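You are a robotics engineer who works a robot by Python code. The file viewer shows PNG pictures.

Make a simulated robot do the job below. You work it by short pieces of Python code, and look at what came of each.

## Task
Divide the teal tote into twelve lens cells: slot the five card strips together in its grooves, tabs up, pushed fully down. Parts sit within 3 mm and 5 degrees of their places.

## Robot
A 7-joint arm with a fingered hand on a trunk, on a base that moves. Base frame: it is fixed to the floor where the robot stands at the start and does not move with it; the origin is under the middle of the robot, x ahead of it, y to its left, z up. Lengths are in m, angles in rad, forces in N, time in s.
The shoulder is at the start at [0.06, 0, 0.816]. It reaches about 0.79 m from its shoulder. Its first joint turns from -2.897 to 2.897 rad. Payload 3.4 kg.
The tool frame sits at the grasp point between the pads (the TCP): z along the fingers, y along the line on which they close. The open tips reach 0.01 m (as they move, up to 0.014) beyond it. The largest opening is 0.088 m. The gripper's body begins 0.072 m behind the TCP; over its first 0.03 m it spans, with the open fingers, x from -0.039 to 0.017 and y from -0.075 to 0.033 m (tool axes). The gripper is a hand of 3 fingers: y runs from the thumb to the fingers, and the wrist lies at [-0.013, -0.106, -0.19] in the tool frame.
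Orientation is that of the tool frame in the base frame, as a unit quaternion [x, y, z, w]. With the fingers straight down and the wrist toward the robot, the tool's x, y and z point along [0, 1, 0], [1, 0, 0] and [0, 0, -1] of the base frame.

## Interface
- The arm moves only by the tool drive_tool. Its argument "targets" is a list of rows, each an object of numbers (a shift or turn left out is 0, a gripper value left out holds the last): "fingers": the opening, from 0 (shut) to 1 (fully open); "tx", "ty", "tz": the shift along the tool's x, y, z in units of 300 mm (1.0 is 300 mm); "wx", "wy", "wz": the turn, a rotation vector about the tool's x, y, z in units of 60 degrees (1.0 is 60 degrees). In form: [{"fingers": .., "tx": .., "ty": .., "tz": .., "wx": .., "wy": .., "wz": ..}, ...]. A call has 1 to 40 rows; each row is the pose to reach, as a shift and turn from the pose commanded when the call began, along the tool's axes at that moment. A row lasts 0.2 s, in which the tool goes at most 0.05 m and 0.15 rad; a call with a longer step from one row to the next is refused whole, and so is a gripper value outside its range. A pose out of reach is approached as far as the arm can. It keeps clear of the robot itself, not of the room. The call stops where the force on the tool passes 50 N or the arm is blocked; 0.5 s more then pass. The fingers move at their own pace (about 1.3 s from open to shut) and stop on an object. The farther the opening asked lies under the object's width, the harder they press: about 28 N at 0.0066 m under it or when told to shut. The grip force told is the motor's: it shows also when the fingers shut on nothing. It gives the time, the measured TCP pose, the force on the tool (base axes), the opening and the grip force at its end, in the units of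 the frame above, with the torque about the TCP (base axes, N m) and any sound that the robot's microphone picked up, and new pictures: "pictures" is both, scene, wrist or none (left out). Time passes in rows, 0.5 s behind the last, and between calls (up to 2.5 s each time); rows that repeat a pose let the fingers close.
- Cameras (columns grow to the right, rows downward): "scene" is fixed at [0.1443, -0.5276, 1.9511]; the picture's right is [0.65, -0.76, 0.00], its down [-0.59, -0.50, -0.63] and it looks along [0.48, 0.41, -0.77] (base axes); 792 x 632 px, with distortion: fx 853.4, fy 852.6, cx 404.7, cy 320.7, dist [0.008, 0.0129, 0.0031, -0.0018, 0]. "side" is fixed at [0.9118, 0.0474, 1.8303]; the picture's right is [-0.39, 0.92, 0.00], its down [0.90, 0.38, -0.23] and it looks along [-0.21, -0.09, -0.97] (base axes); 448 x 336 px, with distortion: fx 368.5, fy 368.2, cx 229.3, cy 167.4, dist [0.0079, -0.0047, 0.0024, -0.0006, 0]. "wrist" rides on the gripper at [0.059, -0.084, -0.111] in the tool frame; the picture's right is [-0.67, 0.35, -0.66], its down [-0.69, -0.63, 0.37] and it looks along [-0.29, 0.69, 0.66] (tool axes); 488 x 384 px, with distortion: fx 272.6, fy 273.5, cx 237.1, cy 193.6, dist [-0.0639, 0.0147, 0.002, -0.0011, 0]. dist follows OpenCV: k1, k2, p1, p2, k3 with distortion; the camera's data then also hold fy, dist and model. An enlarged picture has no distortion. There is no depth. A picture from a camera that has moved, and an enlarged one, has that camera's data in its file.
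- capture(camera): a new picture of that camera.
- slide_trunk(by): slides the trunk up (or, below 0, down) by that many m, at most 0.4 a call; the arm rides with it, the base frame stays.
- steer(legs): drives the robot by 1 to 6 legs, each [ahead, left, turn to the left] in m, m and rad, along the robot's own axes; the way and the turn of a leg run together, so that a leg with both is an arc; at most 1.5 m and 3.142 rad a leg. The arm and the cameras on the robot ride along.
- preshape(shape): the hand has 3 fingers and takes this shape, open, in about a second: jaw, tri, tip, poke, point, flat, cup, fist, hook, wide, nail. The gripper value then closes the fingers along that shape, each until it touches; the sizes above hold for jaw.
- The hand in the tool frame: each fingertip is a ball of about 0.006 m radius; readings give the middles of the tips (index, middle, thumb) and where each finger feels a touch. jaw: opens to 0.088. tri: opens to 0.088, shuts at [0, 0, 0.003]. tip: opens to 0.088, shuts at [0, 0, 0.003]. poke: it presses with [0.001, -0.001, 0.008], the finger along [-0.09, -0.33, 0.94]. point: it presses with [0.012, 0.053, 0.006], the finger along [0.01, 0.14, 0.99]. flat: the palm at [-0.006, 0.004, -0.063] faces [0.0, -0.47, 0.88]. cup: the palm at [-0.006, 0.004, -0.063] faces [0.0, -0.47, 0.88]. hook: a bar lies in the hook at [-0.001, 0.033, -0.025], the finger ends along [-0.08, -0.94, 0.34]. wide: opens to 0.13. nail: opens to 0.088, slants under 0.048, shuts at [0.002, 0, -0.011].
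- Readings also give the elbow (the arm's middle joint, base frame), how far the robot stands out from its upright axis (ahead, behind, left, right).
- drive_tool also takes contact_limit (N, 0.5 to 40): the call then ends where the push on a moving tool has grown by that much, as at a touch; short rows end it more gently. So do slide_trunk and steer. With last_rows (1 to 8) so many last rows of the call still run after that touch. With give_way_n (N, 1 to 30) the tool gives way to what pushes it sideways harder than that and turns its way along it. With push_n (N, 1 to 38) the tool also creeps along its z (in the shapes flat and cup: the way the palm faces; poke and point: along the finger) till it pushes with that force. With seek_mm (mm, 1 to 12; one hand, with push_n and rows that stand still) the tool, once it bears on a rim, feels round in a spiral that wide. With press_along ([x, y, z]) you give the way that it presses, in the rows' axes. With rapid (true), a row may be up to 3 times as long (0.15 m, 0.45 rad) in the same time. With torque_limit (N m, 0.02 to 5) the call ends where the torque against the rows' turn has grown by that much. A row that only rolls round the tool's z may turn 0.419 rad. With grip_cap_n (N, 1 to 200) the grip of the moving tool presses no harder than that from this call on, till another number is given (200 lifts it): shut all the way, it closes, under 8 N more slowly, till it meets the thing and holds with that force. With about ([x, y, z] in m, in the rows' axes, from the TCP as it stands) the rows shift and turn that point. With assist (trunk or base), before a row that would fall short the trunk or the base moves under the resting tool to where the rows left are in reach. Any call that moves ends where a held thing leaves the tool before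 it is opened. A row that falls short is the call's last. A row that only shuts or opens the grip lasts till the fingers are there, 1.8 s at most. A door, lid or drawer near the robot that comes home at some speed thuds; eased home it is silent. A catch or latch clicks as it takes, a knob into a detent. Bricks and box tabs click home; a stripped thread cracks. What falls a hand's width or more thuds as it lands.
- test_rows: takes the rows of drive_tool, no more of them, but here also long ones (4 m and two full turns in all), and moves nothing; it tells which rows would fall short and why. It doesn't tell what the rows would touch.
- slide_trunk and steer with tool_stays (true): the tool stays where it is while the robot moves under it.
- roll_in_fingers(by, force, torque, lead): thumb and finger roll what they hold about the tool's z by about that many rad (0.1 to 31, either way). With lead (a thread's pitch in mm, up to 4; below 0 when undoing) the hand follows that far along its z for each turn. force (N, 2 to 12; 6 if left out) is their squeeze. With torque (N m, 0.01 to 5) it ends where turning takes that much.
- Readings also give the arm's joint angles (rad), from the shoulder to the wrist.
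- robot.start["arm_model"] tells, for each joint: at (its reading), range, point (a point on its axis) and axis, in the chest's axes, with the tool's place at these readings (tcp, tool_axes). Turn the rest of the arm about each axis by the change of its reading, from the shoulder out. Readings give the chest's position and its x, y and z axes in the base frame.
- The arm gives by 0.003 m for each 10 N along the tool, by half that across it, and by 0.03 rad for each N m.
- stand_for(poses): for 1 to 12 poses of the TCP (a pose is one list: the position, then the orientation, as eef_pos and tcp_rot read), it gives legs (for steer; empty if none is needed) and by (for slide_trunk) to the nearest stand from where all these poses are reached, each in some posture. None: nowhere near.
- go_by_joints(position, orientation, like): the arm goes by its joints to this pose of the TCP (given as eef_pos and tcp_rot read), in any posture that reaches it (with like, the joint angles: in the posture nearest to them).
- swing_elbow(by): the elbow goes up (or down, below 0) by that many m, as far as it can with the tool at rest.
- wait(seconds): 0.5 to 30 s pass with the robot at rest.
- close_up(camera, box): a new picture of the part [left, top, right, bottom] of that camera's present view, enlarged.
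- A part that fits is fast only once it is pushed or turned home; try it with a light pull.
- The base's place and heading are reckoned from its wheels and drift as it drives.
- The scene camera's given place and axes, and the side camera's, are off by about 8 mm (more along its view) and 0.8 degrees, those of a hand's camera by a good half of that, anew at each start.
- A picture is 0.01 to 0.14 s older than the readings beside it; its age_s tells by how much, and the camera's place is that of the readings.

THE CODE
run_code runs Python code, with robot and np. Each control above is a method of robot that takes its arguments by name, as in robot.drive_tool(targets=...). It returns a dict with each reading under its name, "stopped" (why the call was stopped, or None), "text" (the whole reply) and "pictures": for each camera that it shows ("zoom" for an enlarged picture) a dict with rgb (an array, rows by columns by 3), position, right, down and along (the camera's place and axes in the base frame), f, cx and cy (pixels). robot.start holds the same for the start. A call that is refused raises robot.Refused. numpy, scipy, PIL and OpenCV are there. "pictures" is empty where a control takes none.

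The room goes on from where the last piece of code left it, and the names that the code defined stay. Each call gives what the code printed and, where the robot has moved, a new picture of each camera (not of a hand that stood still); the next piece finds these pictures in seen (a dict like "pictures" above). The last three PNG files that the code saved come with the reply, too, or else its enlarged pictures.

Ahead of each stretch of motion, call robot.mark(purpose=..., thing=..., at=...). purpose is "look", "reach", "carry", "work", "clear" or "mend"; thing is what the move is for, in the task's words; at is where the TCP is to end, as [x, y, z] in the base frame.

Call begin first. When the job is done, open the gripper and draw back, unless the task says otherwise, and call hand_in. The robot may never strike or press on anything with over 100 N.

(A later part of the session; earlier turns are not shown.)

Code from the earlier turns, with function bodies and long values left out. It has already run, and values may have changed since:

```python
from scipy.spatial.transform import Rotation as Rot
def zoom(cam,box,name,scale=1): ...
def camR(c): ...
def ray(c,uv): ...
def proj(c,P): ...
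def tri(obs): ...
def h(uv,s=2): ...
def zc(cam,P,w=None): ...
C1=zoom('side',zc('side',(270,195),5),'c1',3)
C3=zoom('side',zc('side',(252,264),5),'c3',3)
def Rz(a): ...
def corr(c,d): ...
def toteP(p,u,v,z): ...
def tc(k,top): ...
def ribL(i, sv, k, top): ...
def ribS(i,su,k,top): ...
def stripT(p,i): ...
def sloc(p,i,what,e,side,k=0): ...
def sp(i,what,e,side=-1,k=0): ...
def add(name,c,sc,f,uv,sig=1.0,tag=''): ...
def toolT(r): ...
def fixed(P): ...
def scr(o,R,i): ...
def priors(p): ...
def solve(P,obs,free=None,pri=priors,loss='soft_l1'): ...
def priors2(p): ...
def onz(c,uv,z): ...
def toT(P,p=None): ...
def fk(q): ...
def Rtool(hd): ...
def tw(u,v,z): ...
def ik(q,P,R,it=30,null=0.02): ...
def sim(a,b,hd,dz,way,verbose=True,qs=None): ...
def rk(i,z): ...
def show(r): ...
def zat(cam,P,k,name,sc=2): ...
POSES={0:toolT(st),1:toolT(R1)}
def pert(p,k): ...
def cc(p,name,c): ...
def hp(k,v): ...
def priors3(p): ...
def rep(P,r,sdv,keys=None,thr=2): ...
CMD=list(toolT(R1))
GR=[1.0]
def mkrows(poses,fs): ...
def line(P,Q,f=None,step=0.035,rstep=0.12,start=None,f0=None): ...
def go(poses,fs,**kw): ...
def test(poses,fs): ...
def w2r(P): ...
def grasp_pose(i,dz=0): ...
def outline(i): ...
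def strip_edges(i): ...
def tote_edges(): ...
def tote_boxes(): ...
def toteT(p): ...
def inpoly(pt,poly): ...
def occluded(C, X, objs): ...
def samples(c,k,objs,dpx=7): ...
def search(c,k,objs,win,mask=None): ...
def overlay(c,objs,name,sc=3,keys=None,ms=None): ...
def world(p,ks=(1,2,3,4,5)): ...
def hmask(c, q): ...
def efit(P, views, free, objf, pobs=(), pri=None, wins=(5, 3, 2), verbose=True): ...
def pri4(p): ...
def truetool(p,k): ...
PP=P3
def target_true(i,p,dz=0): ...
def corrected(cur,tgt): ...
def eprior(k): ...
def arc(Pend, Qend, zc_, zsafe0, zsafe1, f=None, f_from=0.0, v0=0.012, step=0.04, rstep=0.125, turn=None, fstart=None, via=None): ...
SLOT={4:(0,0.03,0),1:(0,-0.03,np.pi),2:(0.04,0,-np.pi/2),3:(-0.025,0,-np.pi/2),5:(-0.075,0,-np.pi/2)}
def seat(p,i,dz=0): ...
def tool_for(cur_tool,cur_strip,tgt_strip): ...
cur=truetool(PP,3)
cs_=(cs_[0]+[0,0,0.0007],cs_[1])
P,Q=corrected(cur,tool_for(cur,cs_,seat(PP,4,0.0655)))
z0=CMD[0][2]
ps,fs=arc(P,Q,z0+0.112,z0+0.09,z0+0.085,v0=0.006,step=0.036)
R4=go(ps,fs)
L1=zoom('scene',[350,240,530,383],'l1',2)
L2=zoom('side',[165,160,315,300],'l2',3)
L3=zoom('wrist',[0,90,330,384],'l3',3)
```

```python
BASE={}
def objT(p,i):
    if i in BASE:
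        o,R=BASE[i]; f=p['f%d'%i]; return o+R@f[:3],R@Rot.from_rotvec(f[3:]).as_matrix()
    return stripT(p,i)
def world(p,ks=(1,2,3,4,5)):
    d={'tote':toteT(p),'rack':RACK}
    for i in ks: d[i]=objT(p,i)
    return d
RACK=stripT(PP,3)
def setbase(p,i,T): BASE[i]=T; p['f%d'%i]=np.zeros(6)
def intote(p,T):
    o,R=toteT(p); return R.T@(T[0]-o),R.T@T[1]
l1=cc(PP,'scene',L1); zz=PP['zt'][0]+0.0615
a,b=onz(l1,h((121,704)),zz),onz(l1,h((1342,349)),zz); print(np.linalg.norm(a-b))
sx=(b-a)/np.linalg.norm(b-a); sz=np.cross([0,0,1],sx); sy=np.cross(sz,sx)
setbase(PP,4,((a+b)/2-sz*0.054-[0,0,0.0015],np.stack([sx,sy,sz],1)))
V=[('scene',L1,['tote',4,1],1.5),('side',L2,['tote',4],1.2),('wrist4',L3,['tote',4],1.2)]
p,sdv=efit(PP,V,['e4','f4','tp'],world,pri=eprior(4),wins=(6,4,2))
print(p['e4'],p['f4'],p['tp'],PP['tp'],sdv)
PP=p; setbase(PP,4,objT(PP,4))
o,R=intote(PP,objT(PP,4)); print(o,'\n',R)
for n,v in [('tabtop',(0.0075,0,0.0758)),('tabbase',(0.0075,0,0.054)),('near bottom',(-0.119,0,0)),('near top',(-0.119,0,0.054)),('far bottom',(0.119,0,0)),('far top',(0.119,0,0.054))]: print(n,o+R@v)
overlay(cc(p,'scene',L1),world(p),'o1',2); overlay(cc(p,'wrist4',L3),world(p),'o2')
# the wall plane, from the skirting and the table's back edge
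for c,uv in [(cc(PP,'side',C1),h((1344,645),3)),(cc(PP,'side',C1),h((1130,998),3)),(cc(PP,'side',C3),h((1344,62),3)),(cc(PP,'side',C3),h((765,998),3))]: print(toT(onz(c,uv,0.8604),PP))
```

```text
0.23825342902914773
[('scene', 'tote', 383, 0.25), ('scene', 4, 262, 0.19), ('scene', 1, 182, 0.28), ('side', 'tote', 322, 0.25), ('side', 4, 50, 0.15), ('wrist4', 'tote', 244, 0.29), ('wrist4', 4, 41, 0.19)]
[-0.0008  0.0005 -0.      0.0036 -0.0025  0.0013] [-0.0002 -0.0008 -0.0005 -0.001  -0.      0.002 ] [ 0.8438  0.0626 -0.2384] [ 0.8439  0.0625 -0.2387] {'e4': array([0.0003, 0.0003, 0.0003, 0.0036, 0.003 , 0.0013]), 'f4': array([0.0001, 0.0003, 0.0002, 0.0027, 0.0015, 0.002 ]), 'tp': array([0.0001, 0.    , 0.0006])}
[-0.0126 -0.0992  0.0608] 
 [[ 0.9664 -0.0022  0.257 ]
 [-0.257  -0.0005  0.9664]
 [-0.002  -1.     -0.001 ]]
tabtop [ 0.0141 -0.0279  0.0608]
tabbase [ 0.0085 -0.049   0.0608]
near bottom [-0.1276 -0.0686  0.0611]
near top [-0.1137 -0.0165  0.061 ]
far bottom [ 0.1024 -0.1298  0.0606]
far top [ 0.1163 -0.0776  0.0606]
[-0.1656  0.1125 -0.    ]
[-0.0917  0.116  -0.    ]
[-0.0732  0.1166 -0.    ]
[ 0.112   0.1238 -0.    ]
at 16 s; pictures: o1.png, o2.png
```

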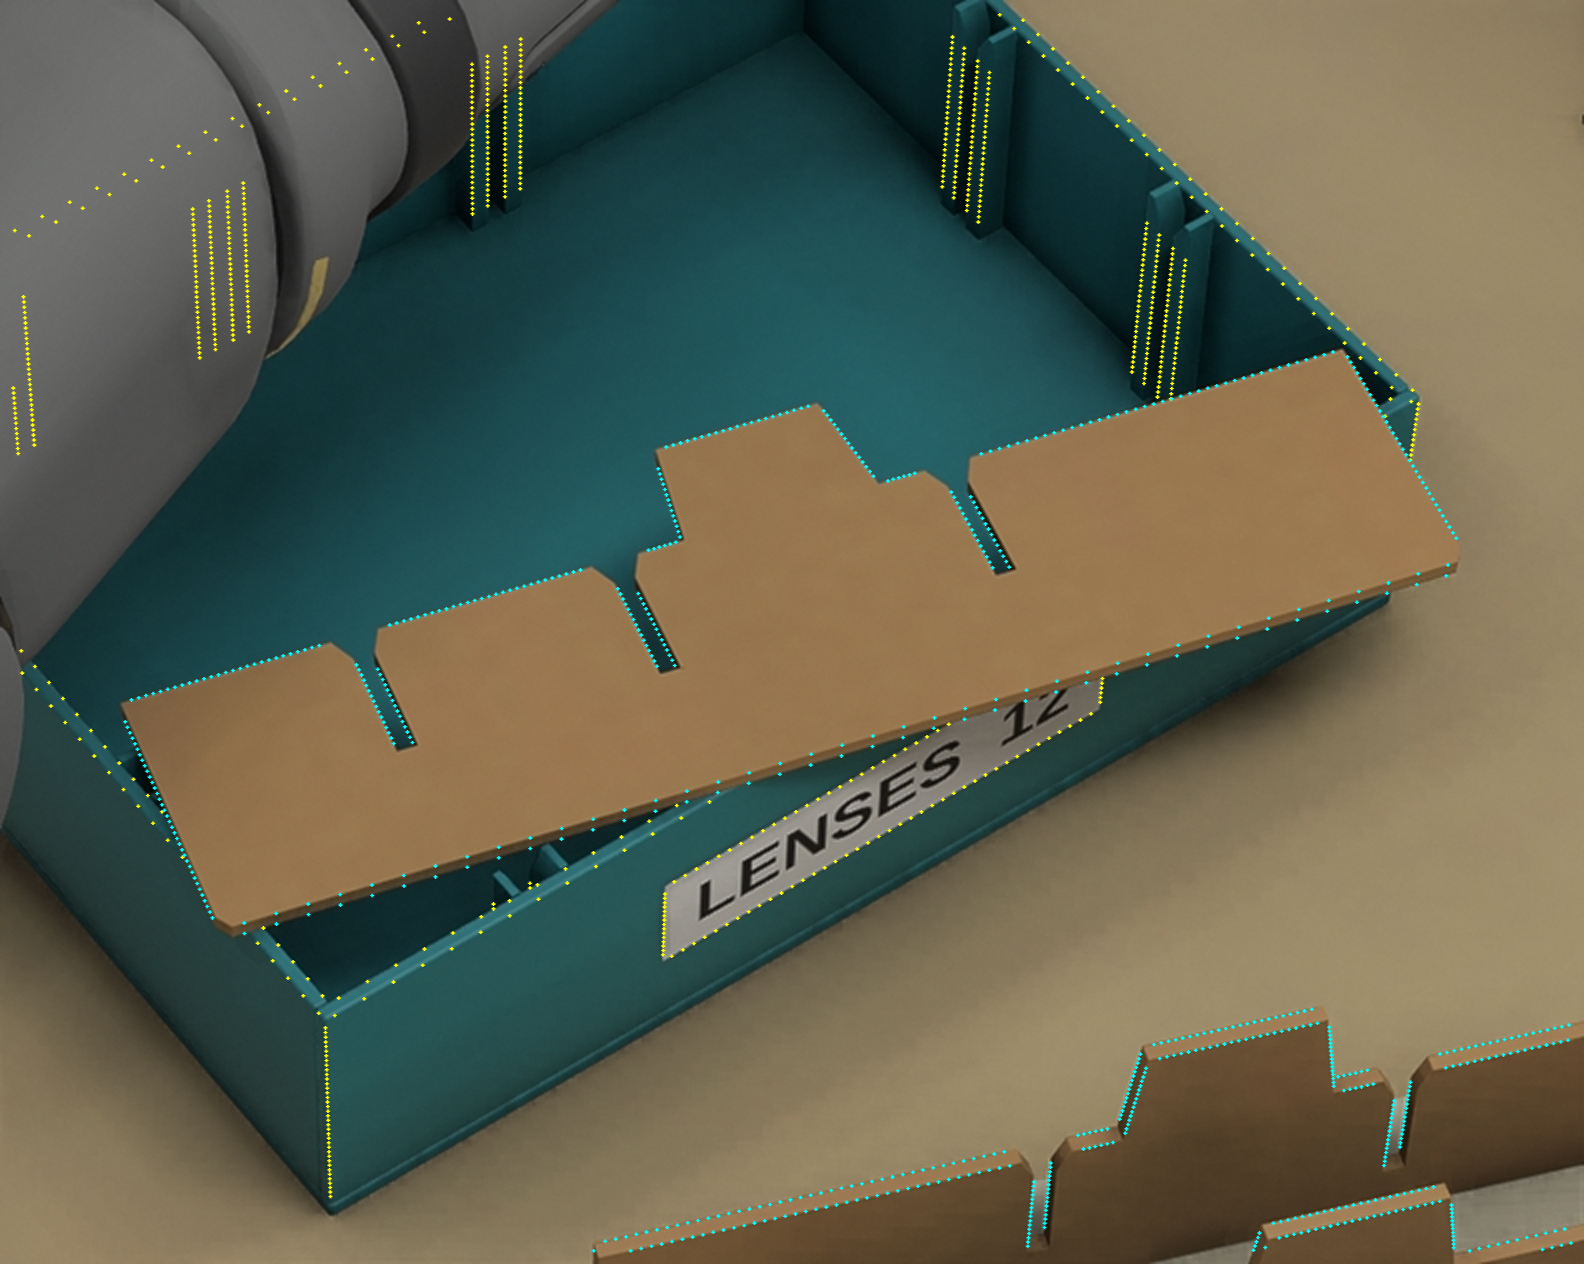

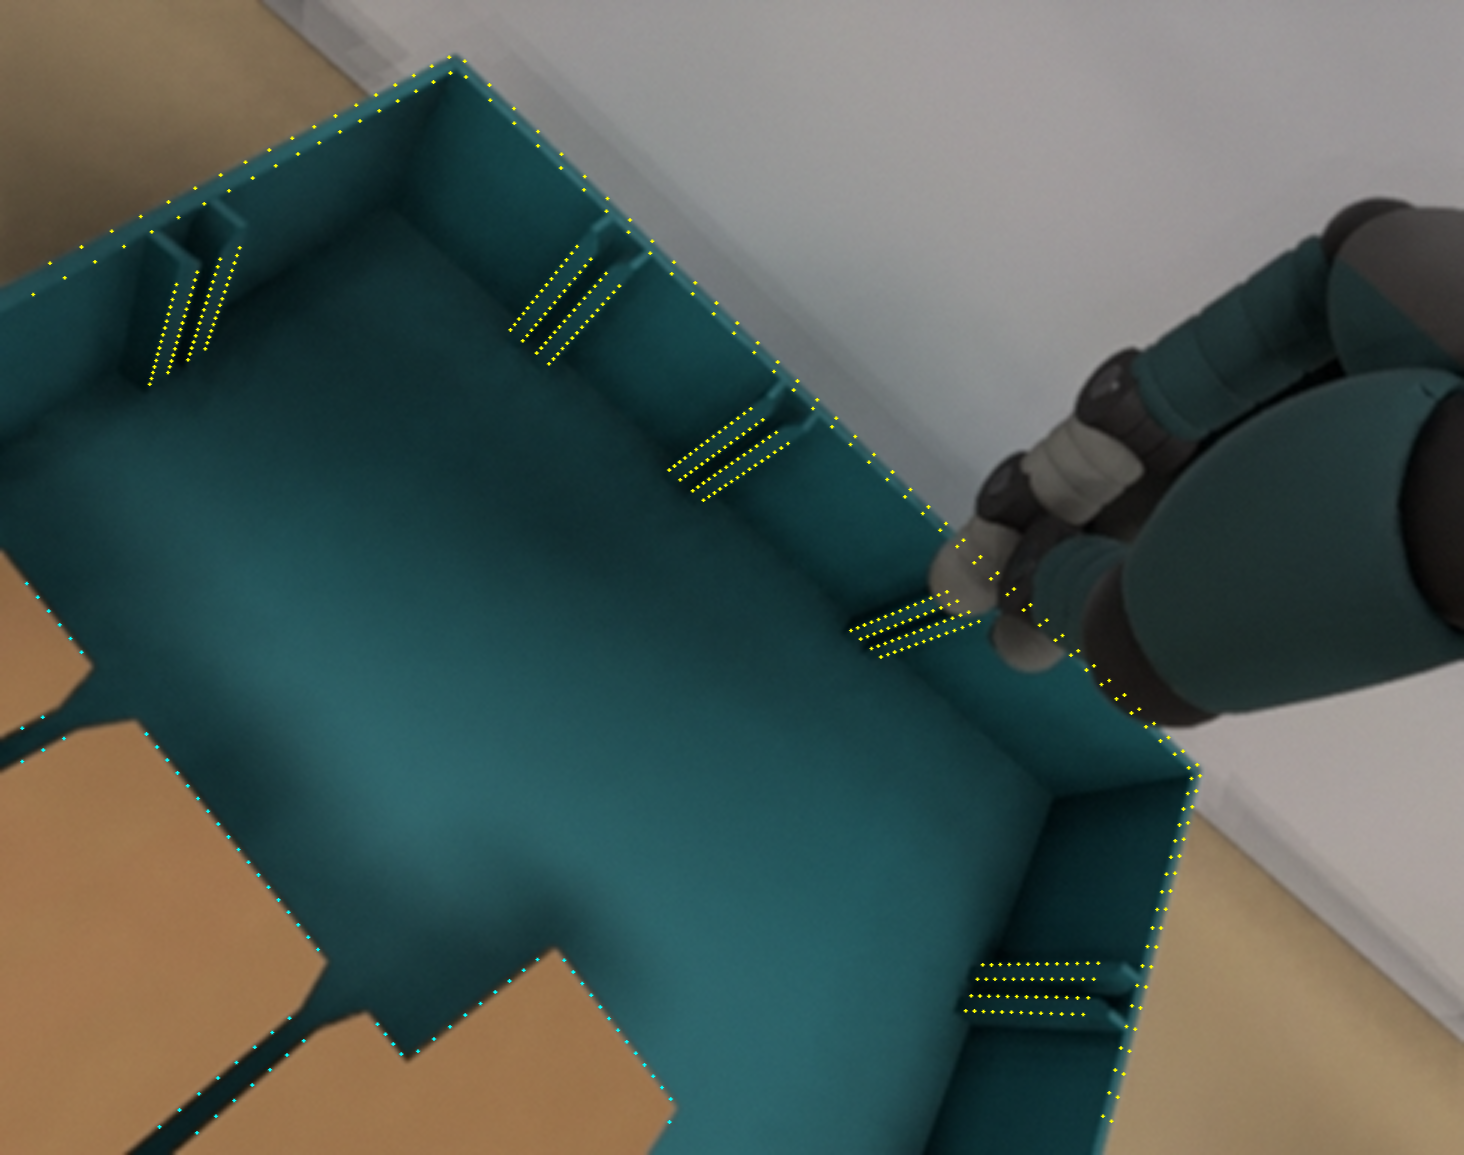

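```python
oT,RT=toteT(PP)
def Qal(al):
    z=np.array([0,-np.sin(al),-np.cos(al)]); y=np.array([0,np.cos(al),-np.sin(al)]); return RT@np.stack([np.cross(y,z),y,z],1)
AL=np.radians(45)
def tcp_for_tip(u,v,z,yf,al=None): # place the fingers' ball line (tool x=0) at this tote point
    Q=Qal(AL if al is None else al); return oT+RT@[u,v,z]-Q@[0,yf,0.003],Q
UG=0.008
entry=tcp_for_tip(UG,-0.013,0.049,0.019)
cur=truetool(PP,4)
P,Q=corrected(cur,entry)
ps,fs=line(P,Q,0.32); test(ps,fs)
def posture(r,poses):
    ch=np.array(r['chest position']); Rb=Rz(r['robot x, y, heading'][2]); q=np.array(r['joint angles'])
    for P,Q in poses:
        q,e=ik(q,Rb.T@(P-ch),Rb.T@Q,it=12,null=0.0); pts=fk(q)[2]
        print(np.round(q,2),'%.4f'%e,'elbow',np.round(toT(Rb@pts[3]+ch,PP),3),'wrist',np.round(toT(Rb@pts[5]+ch,PP),3),'%.3f'%np.linalg.norm(pts[5]-pts[1]))
posture(R4,ps)
```

```text
every row is in reach
fingertips at the last pose, as now bent (base frame): [[0.844, 0.035, 0.925], [0.858, 0.032, 0.924], [0.851, 0.039, 0.923]]
[-0.27  0.72 -0.01  0.96  0.59  1.31 -1.39] 0.0000 elbow [-0.281 -0.162  0.326] wrist [ 0.017 -0.069  0.323] 0.538
[-0.3   0.75 -0.04  0.93  0.52  1.33 -1.35] 0.0000 elbow [-0.279 -0.155  0.321] wrist [ 0.018 -0.059  0.323] 0.542
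[-0.34  0.78 -0.08  0.88  0.45  1.36 -1.31] 0.0000 elbow [-0.277 -0.147  0.315] wrist [ 0.019 -0.046  0.322] 0.546
[-0.38  0.82 -0.12  0.83  0.38  1.4  -1.27] 0.0000 elbow [-0.274 -0.138  0.306] wrist [ 0.019 -0.031  0.318] 0.551
[-0.42  0.87 -0.16  0.77  0.31  1.44 -1.23] 0.0000 elbow [-0.271 -0.128  0.296] wrist [ 0.02  -0.016  0.311] 0.555
[-0.46  0.92 -0.2   0.71  0.24  1.49 -1.2 ] 0.0000 elbow [-0.267 -0.119  0.284] wrist [ 0.021 -0.     0.303] 0.559
[-0.49  0.97 -0.23  0.65  0.19  1.53 -1.18] 0.0000 elbow [-0.264 -0.111  0.272] wrist [0.022 0.014 0.293] 0.563
[-0.51  1.03 -0.26  0.59  0.14  1.57 -1.16] 0.0000 elbow [-0.261 -0.105  0.259] wrist [0.023 0.025 0.283] 0.566
[-0.52  1.07 -0.28  0.54  0.11  1.6  -1.15] 0.0000 elbow [-0.258 -0.1    0.249] wrist [0.023 0.034 0.274] 0.569
at 16 s; pictures: scene, wrist, side
```

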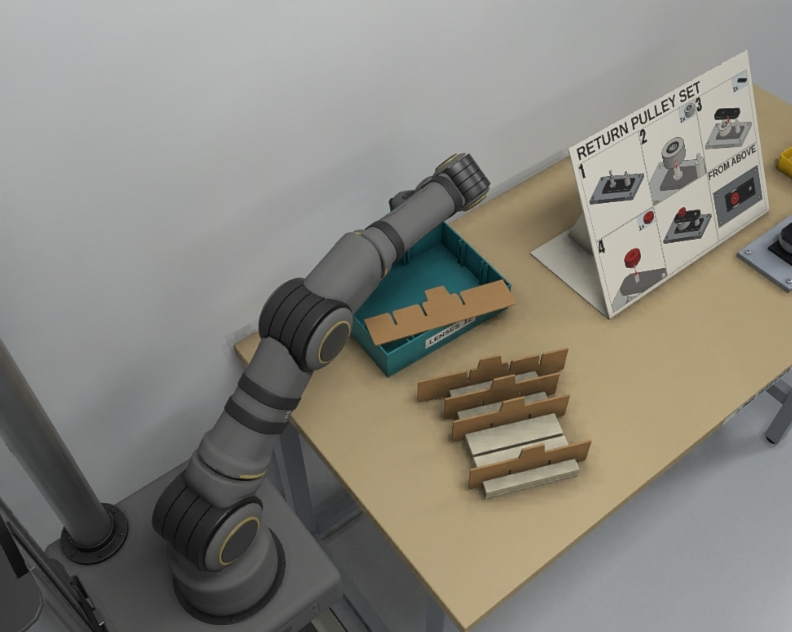

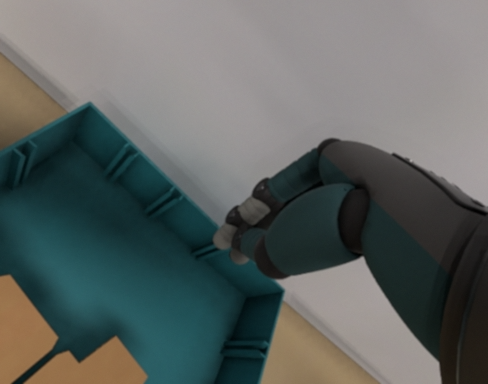

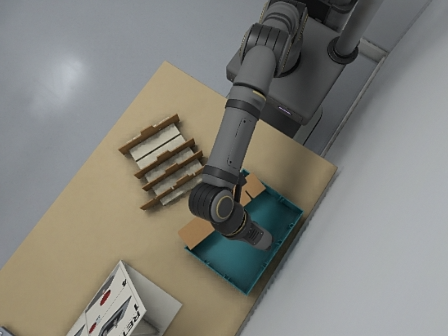

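```python
robot.mark(purpose='mend',thing='long card strip',at=list(P))
ps_all=ps
R5=go(ps_all[:5],[0.0]*5,grip_cap_n=6)
```

```text
{'stopped': None, 'time_s': 18.0, 'eef_pos': [0.8522, 0.0598, 0.9549], 'tcp_rot': [0.114, 0.969, -0.219, -0.027], 'force': [0.5, -1.0, 0.4], 'ft_torque': [0.03, -0.01, -0.03], 'gripper_width': 0.0, 'gripper_force': 6.0, 'fingertips': [[0.0048, 0.0013, 0.0029], [-0.0091, -0.0001, 0.0029], [-0.0009, 0.0027, -0.0013]], 'joint angles': [-0.415, 0.885, -0.147, 0.742, 0.305, 1.454, -1.23], 'elbow': [0.5501, 0.0008, 1.1555], 'robot x, y, heading': [0.2769, -0.0348, -0.196], 'chest position': [0.2755, -0.0315, 1.0137]}
["joints allow a turn about the tool's z of: [2.618, -0.175]"]
meas-cmd [1.1275 1.3947 0.0397] [4.0175 3.2244 3.135 ]
at 18 s; pictures: scene, wrist, side
```

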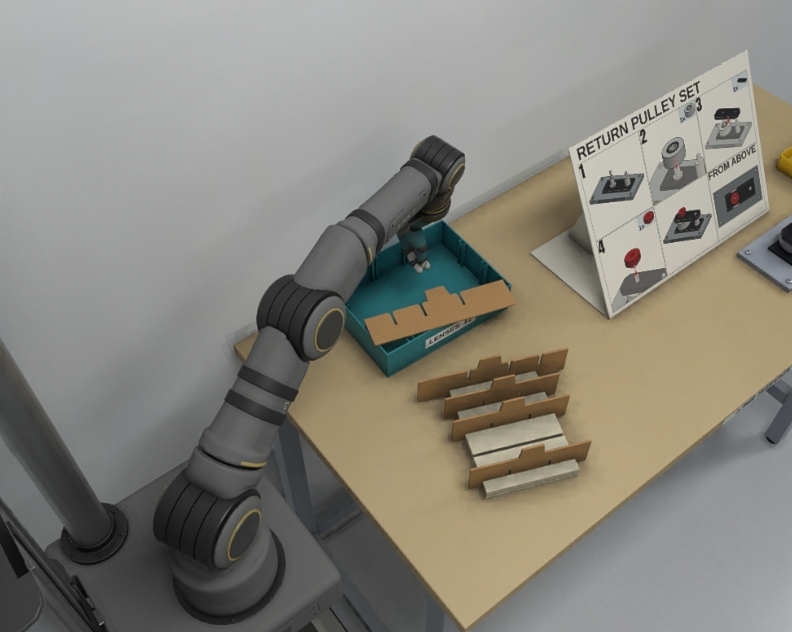

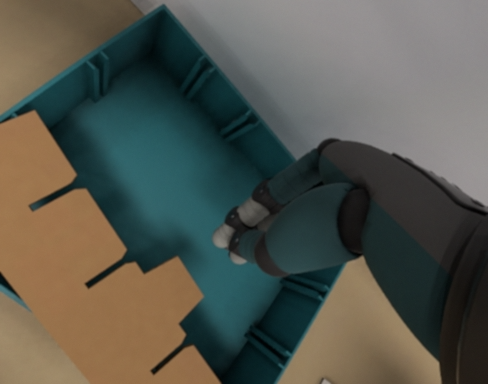

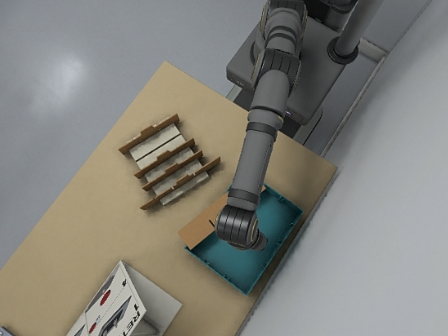

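```python
ps,fs=line(*ps_all[-1],step=0.012,rstep=0.08); fs=[0.32]*len(ps); print(len(ps))
R6=go(ps,fs)
POSES[6]=toolT(R6); PP['e6']=np.zeros(6)
M1=zat('scene',POSES[6][0]+[0,0,0.02],6,'m1',2)
M2=zoom('wrist',[0,0,340,384],'m2',3)
M3=zoom('side',[165,160,335,320],'m3',3)
```

```text
6
{'stopped': None, 'time_s': 19.7, 'eef_pos': [0.8486, 0.0353, 0.9254], 'tcp_rot': [0.109, 0.918, -0.38, -0.045], 'force': [0.8, -0.1, -0.1], 'ft_torque': [0.01, -0.03, -0.01], 'gripper_width': 0.0278, 'gripper_force': 0.0, 'fingertips': [[0.0042, 0.0204, 0.0036], [-0.0099, 0.0196, 0.0035], [0.0005, -0.0224, 0.0017]], 'joint angles': [-0.506, 1.093, -0.264, 0.503, 0.108, 1.618, -1.15], 'elbow': [0.571, 0.0243, 1.1017], 'robot x, y, heading': [0.2769, -0.0348, -0.196], 'chest position': [0.2756, -0.0314, 1.0137]}
["joints allow a turn about the tool's z of: [2.618, 0.0]"]
meas-cmd [ 0.3977  1.2318 -0.3524] [5.3807 0.6641 3.2972]
m1 5108.2 233.8 569.2 (632, 792, 3)
m2 258.1 258.2 195.7 (385, 488, 3)
m3 768.8 180.7 15.4 (333, 448, 3)
at 20 s; pictures: scene, wrist, side, m1.png, m2.png, m3.png
```

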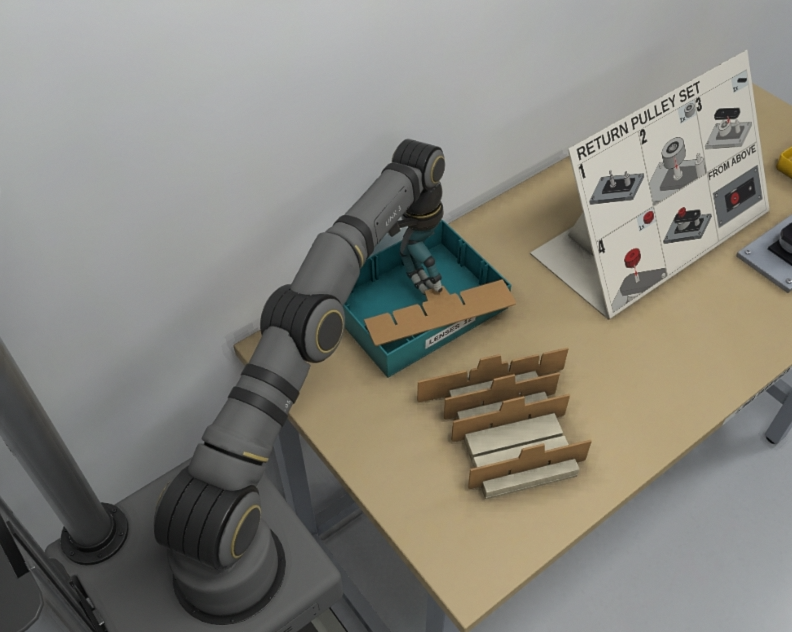

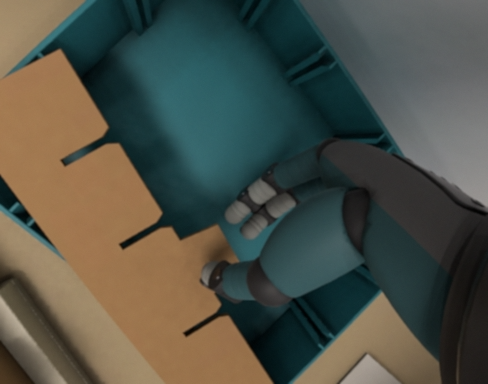

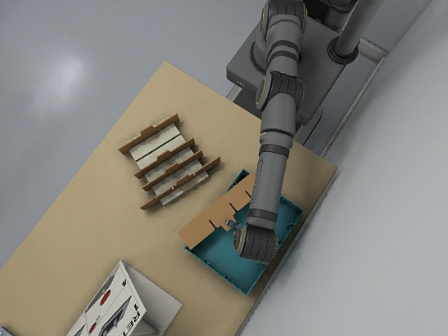

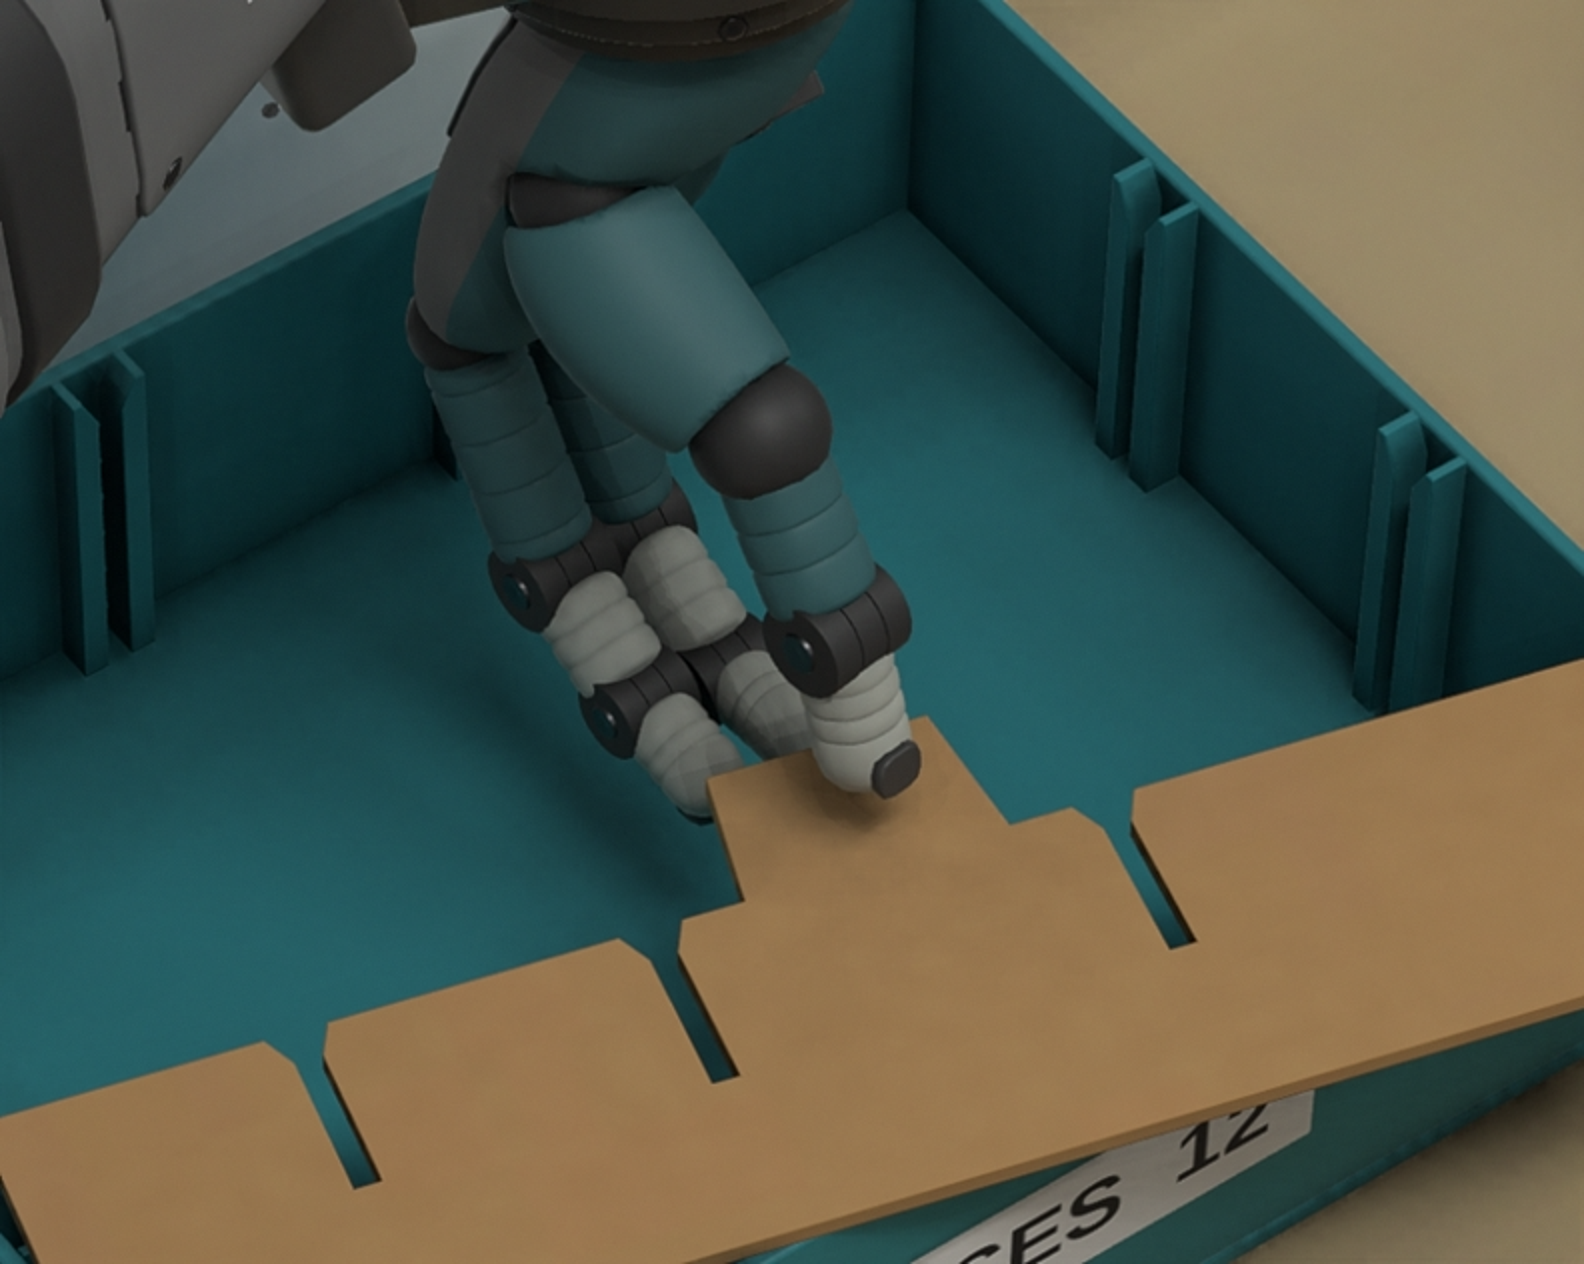

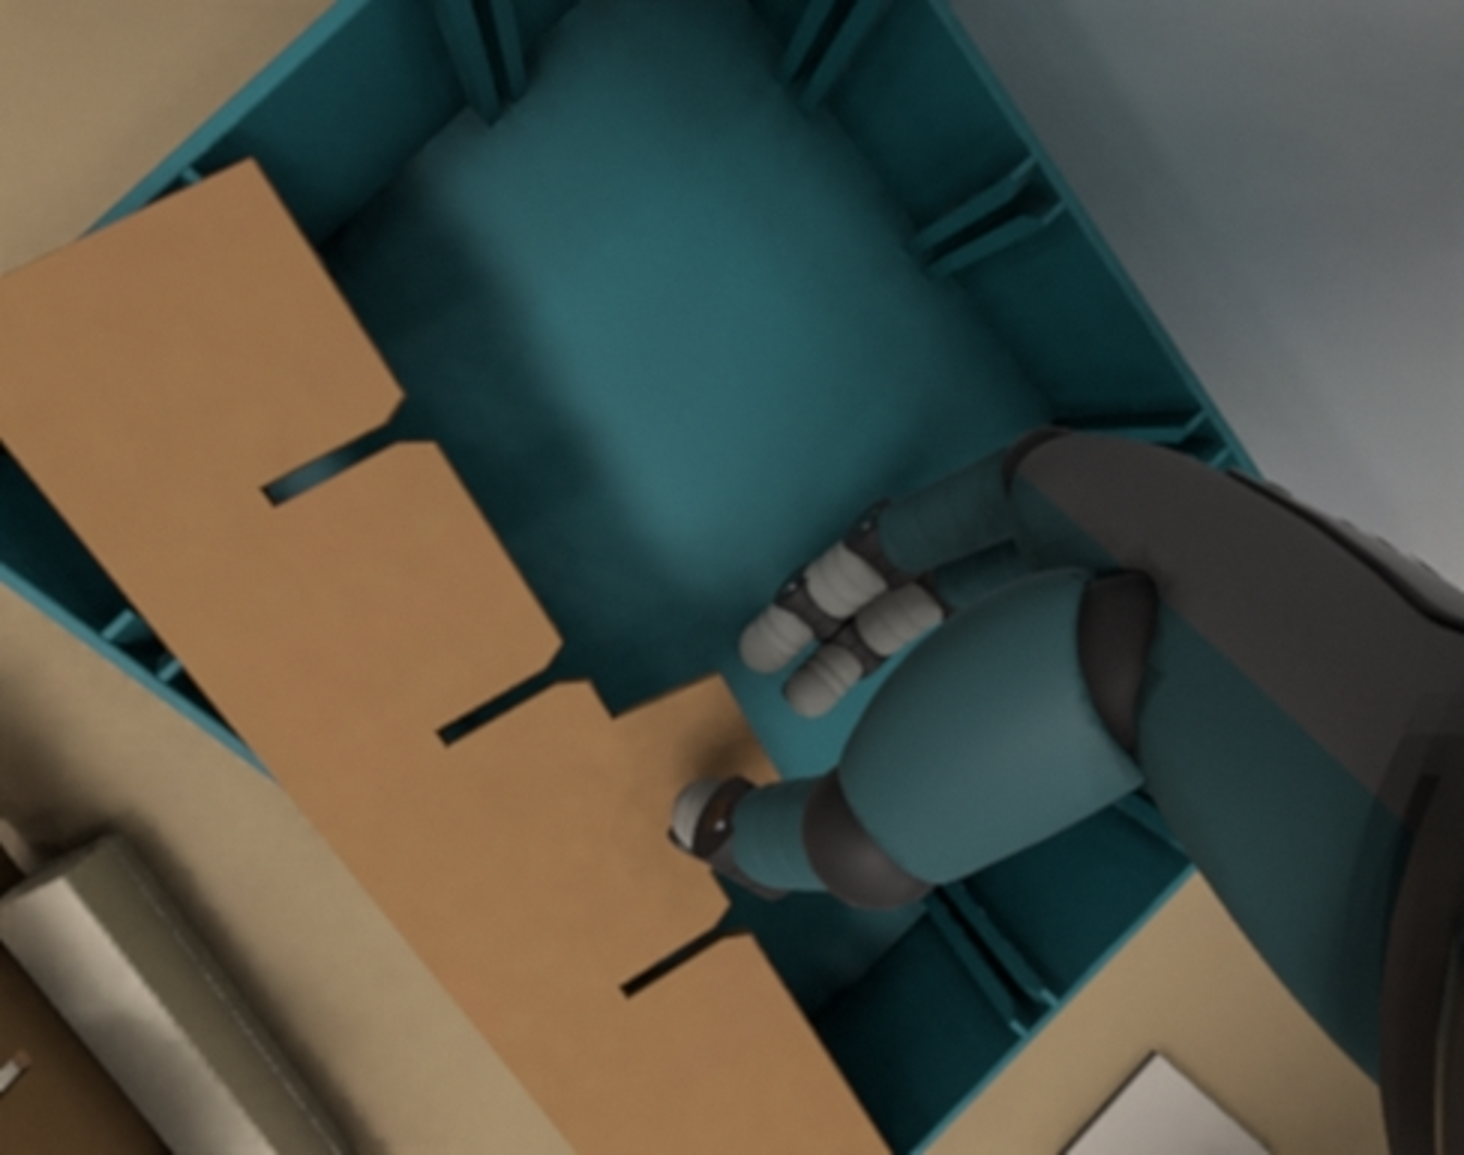

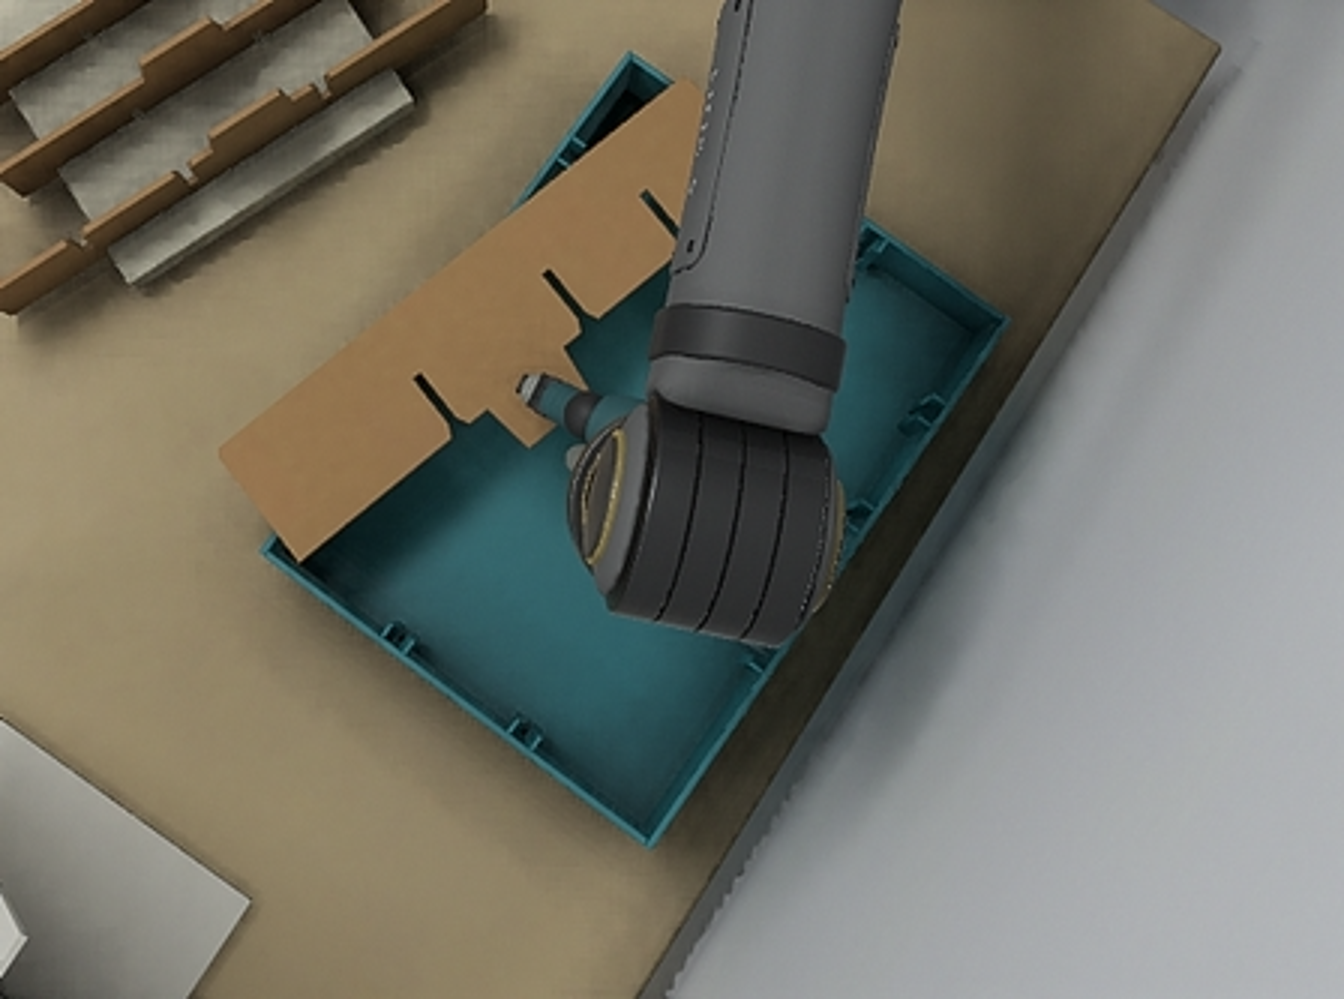

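```python
V=[('scene',M1,['tote',4],1.5),('side',M3,['tote',4],1.2),('wrist6',M2,['tote',4],1.2)]
p,sdv=efit(PP,V,['e6','f4'],world,pri=eprior(6),wins=(5,3,2))
print(p['e6'],p['f4'],sdv); PP=p
o,R=truetool(PP,6)
m1,m2=cc(PP,'scene',M1),cc(PP,'wrist6',M2)
for n,a,b in [('PIP',(517,592),(866,527)),('DIP',(603,722),(793,589)),('thumbIP',(799,653),(718,818)),('thumbMCP',(762,430),(868,835))]:
    X,e=tri([(m1,h(a)),(m2,h(b,3))]); print(n,'tool',R.T@(X-o),'tote',toT(X,PP),e)
for t in R6['fingertips']: print(toT(o+R@t,PP),(proj(m1,o+R@t)[0]+.5)*2-.5,(proj(m2,o+R@t)[0]+.5)*3-.5)
print(intote(PP,objT(PP,4)))
```

```text
[('scene', 'tote', 371, 0.33), ('scene', 4, 246, 0.08), ('side', 'tote', 256, 0.29), ('side', 4, 63, 0.12), ('wrist6', 'tote', 187, 0.37), ('wrist6', 4, 101, 0.17)]
[0.0004 0.0022 0.     0.0041 0.0003 0.0029] [-0.      0.0002  0.      0.0009  0.0008 -0.0016] {'e6': array([0.0002, 0.0002, 0.0002, 0.0032, 0.0026, 0.0012]), 'f4': array([0.0001, 0.0002, 0.0001, 0.0025, 0.0011, 0.0014])}
PIP tool [ 0.0129  0.0292 -0.0276] tote [-0.0028  0.0169  0.064 ] [np.float64(0.4), np.float64(0.4)]
DIP tool [ 0.0111  0.0245 -0.007 ] tote [-0.0009 -0.0009  0.0527] [np.float64(0.6), np.float64(0.6)]
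thumbIP tool [ 0.0062 -0.0305 -0.0126] tote [ 0.0041 -0.036   0.0954] [np.float64(0.0), np.float64(0.0)]
thumbMCP tool [ 0.0007 -0.0354 -0.0416] tote [ 0.0096 -0.0191  0.1194] [np.float64(0.5), np.float64(0.5)]
[ 0.006  -0.0112  0.0481] [692.5629 766.2072] [773.4516 638.4007]
[ 0.0201 -0.0117  0.0487] [777.77  719.647] [815.5238 683.6897]
[ 0.0099 -0.0403  0.0795] [849.9586 732.6598] [709.615  812.7816]
(array([-0.0126, -0.0992,  0.0607]), array([[ 0.9662, -0.0005,  0.2578],
       [-0.2578, -0.0001,  0.9662],
       [-0.0005, -1.    , -0.0002]]))
at 20 s; pictures: none, as the robot has not moved
```

```python
oT,RT=toteT(PP); cur=truetool(PP,6)
OFF=(CMD[0]-cur[0],cur[1].T@CMD[1])
def cmd_of(T): return T[0]+OFF[0],T[1]@OFF[1]
def ballpos(beta,l=0.053):
    b=np.radians(beta); lp=l-0.006*b; return -0.0927+lp*np.cos(b)+0.006*np.sin(b),0.0592+lp*np.sin(b)-0.006*np.cos(b)
def yf(f): return 0.006+0.0435*f
seq=[(-0.016,0.0465,.32),(-0.023,0.045,.32),(-0.031,0.0448,.32),(-0.038,0.0455,.32),(-0.0405,0.049,.30),(-0.0405,0.054,.27)]+[ballpos(b)+(f,) for b,f in ((6,.24),(11,.21),(16,.19),(20,.17))]
ps=[cmd_of(tcp_for_tip(UG,v,z,yf(f))) for v,z,f in seq]; fs=[s[2] for s in seq]
print(np.array([toT(p_[0],PP) for p_ in ps])); test(ps,fs)
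robot.mark(purpose='mend',thing='long card strip',at=list(ps[-1][0]))
R7=go(ps,fs)
POSES[7]=toolT(R7); PP['e7']=PP['e6'].copy()
N1=zoom('scene',[350,240,530,383],'n1',2)
N2=zoom('wrist',[0,0,340,384],'n2',3)
N3=zoom('side',[165,160,315,300],'n3',3)
```

```text
[[ 0.0087 -0.0314  0.063 ]
 [ 0.0087 -0.0384  0.0615]
 [ 0.0087 -0.0464  0.0613]
 [ 0.0087 -0.0534  0.062 ]
 [ 0.0087 -0.0553  0.0649]
 [ 0.0087 -0.0544  0.069 ]
 [ 0.0087 -0.053   0.0728]
 [ 0.0087 -0.0527  0.0764]
 [ 0.0087 -0.0531  0.0801]
 [ 0.0087 -0.0536  0.0829]]
every row is in reach
fingertips at the last pose, as now bent (base frame): [[0.839, 0.022, 0.926], [0.853, 0.018, 0.926], [0.837, -0.007, 0.956]]
{'stopped': None, 'time_s': 22.3, 'eef_pos': [0.8404, 0.0105, 0.942], 'tcp_rot': [0.111, 0.916, -0.384, -0.048], 'force': [0.4, 1.1, -0.3], 'ft_torque': [-0.01, 0.04, 0.04], 'gripper_width': 0.017, 'gripper_force': 0.1, 'fingertips': [[0.0052, 0.0125, 0.0029], [-0.0098, 0.0138, 0.0037], [0.0004, -0.0109, 0.0011]], 'joint angles': [-0.492, 0.976, -0.271, 0.658, 0.089, 1.583, -1.194], 'elbow': [0.562, 0.014, 1.1292], 'robot x, y, heading': [0.2769, -0.0348, -0.196], 'chest position': [0.2755, -0.0314, 1.0137]}
["joints allow a turn about the tool's z of: [2.793, 0.0]"]
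meas-cmd [ 0.7707  2.1141 -1.3449] [1.5967 5.6931 2.2298]
n1 3752.5 240.2 356.9 (632, 792, 3)
n2 258.1 258.2 195.7 (385, 488, 3)
n3 878.1 198.3 17.7 (333, 448, 3)
at 22 s; pictures: scene, wrist, side, n1.png, n2.png, n3.png
```

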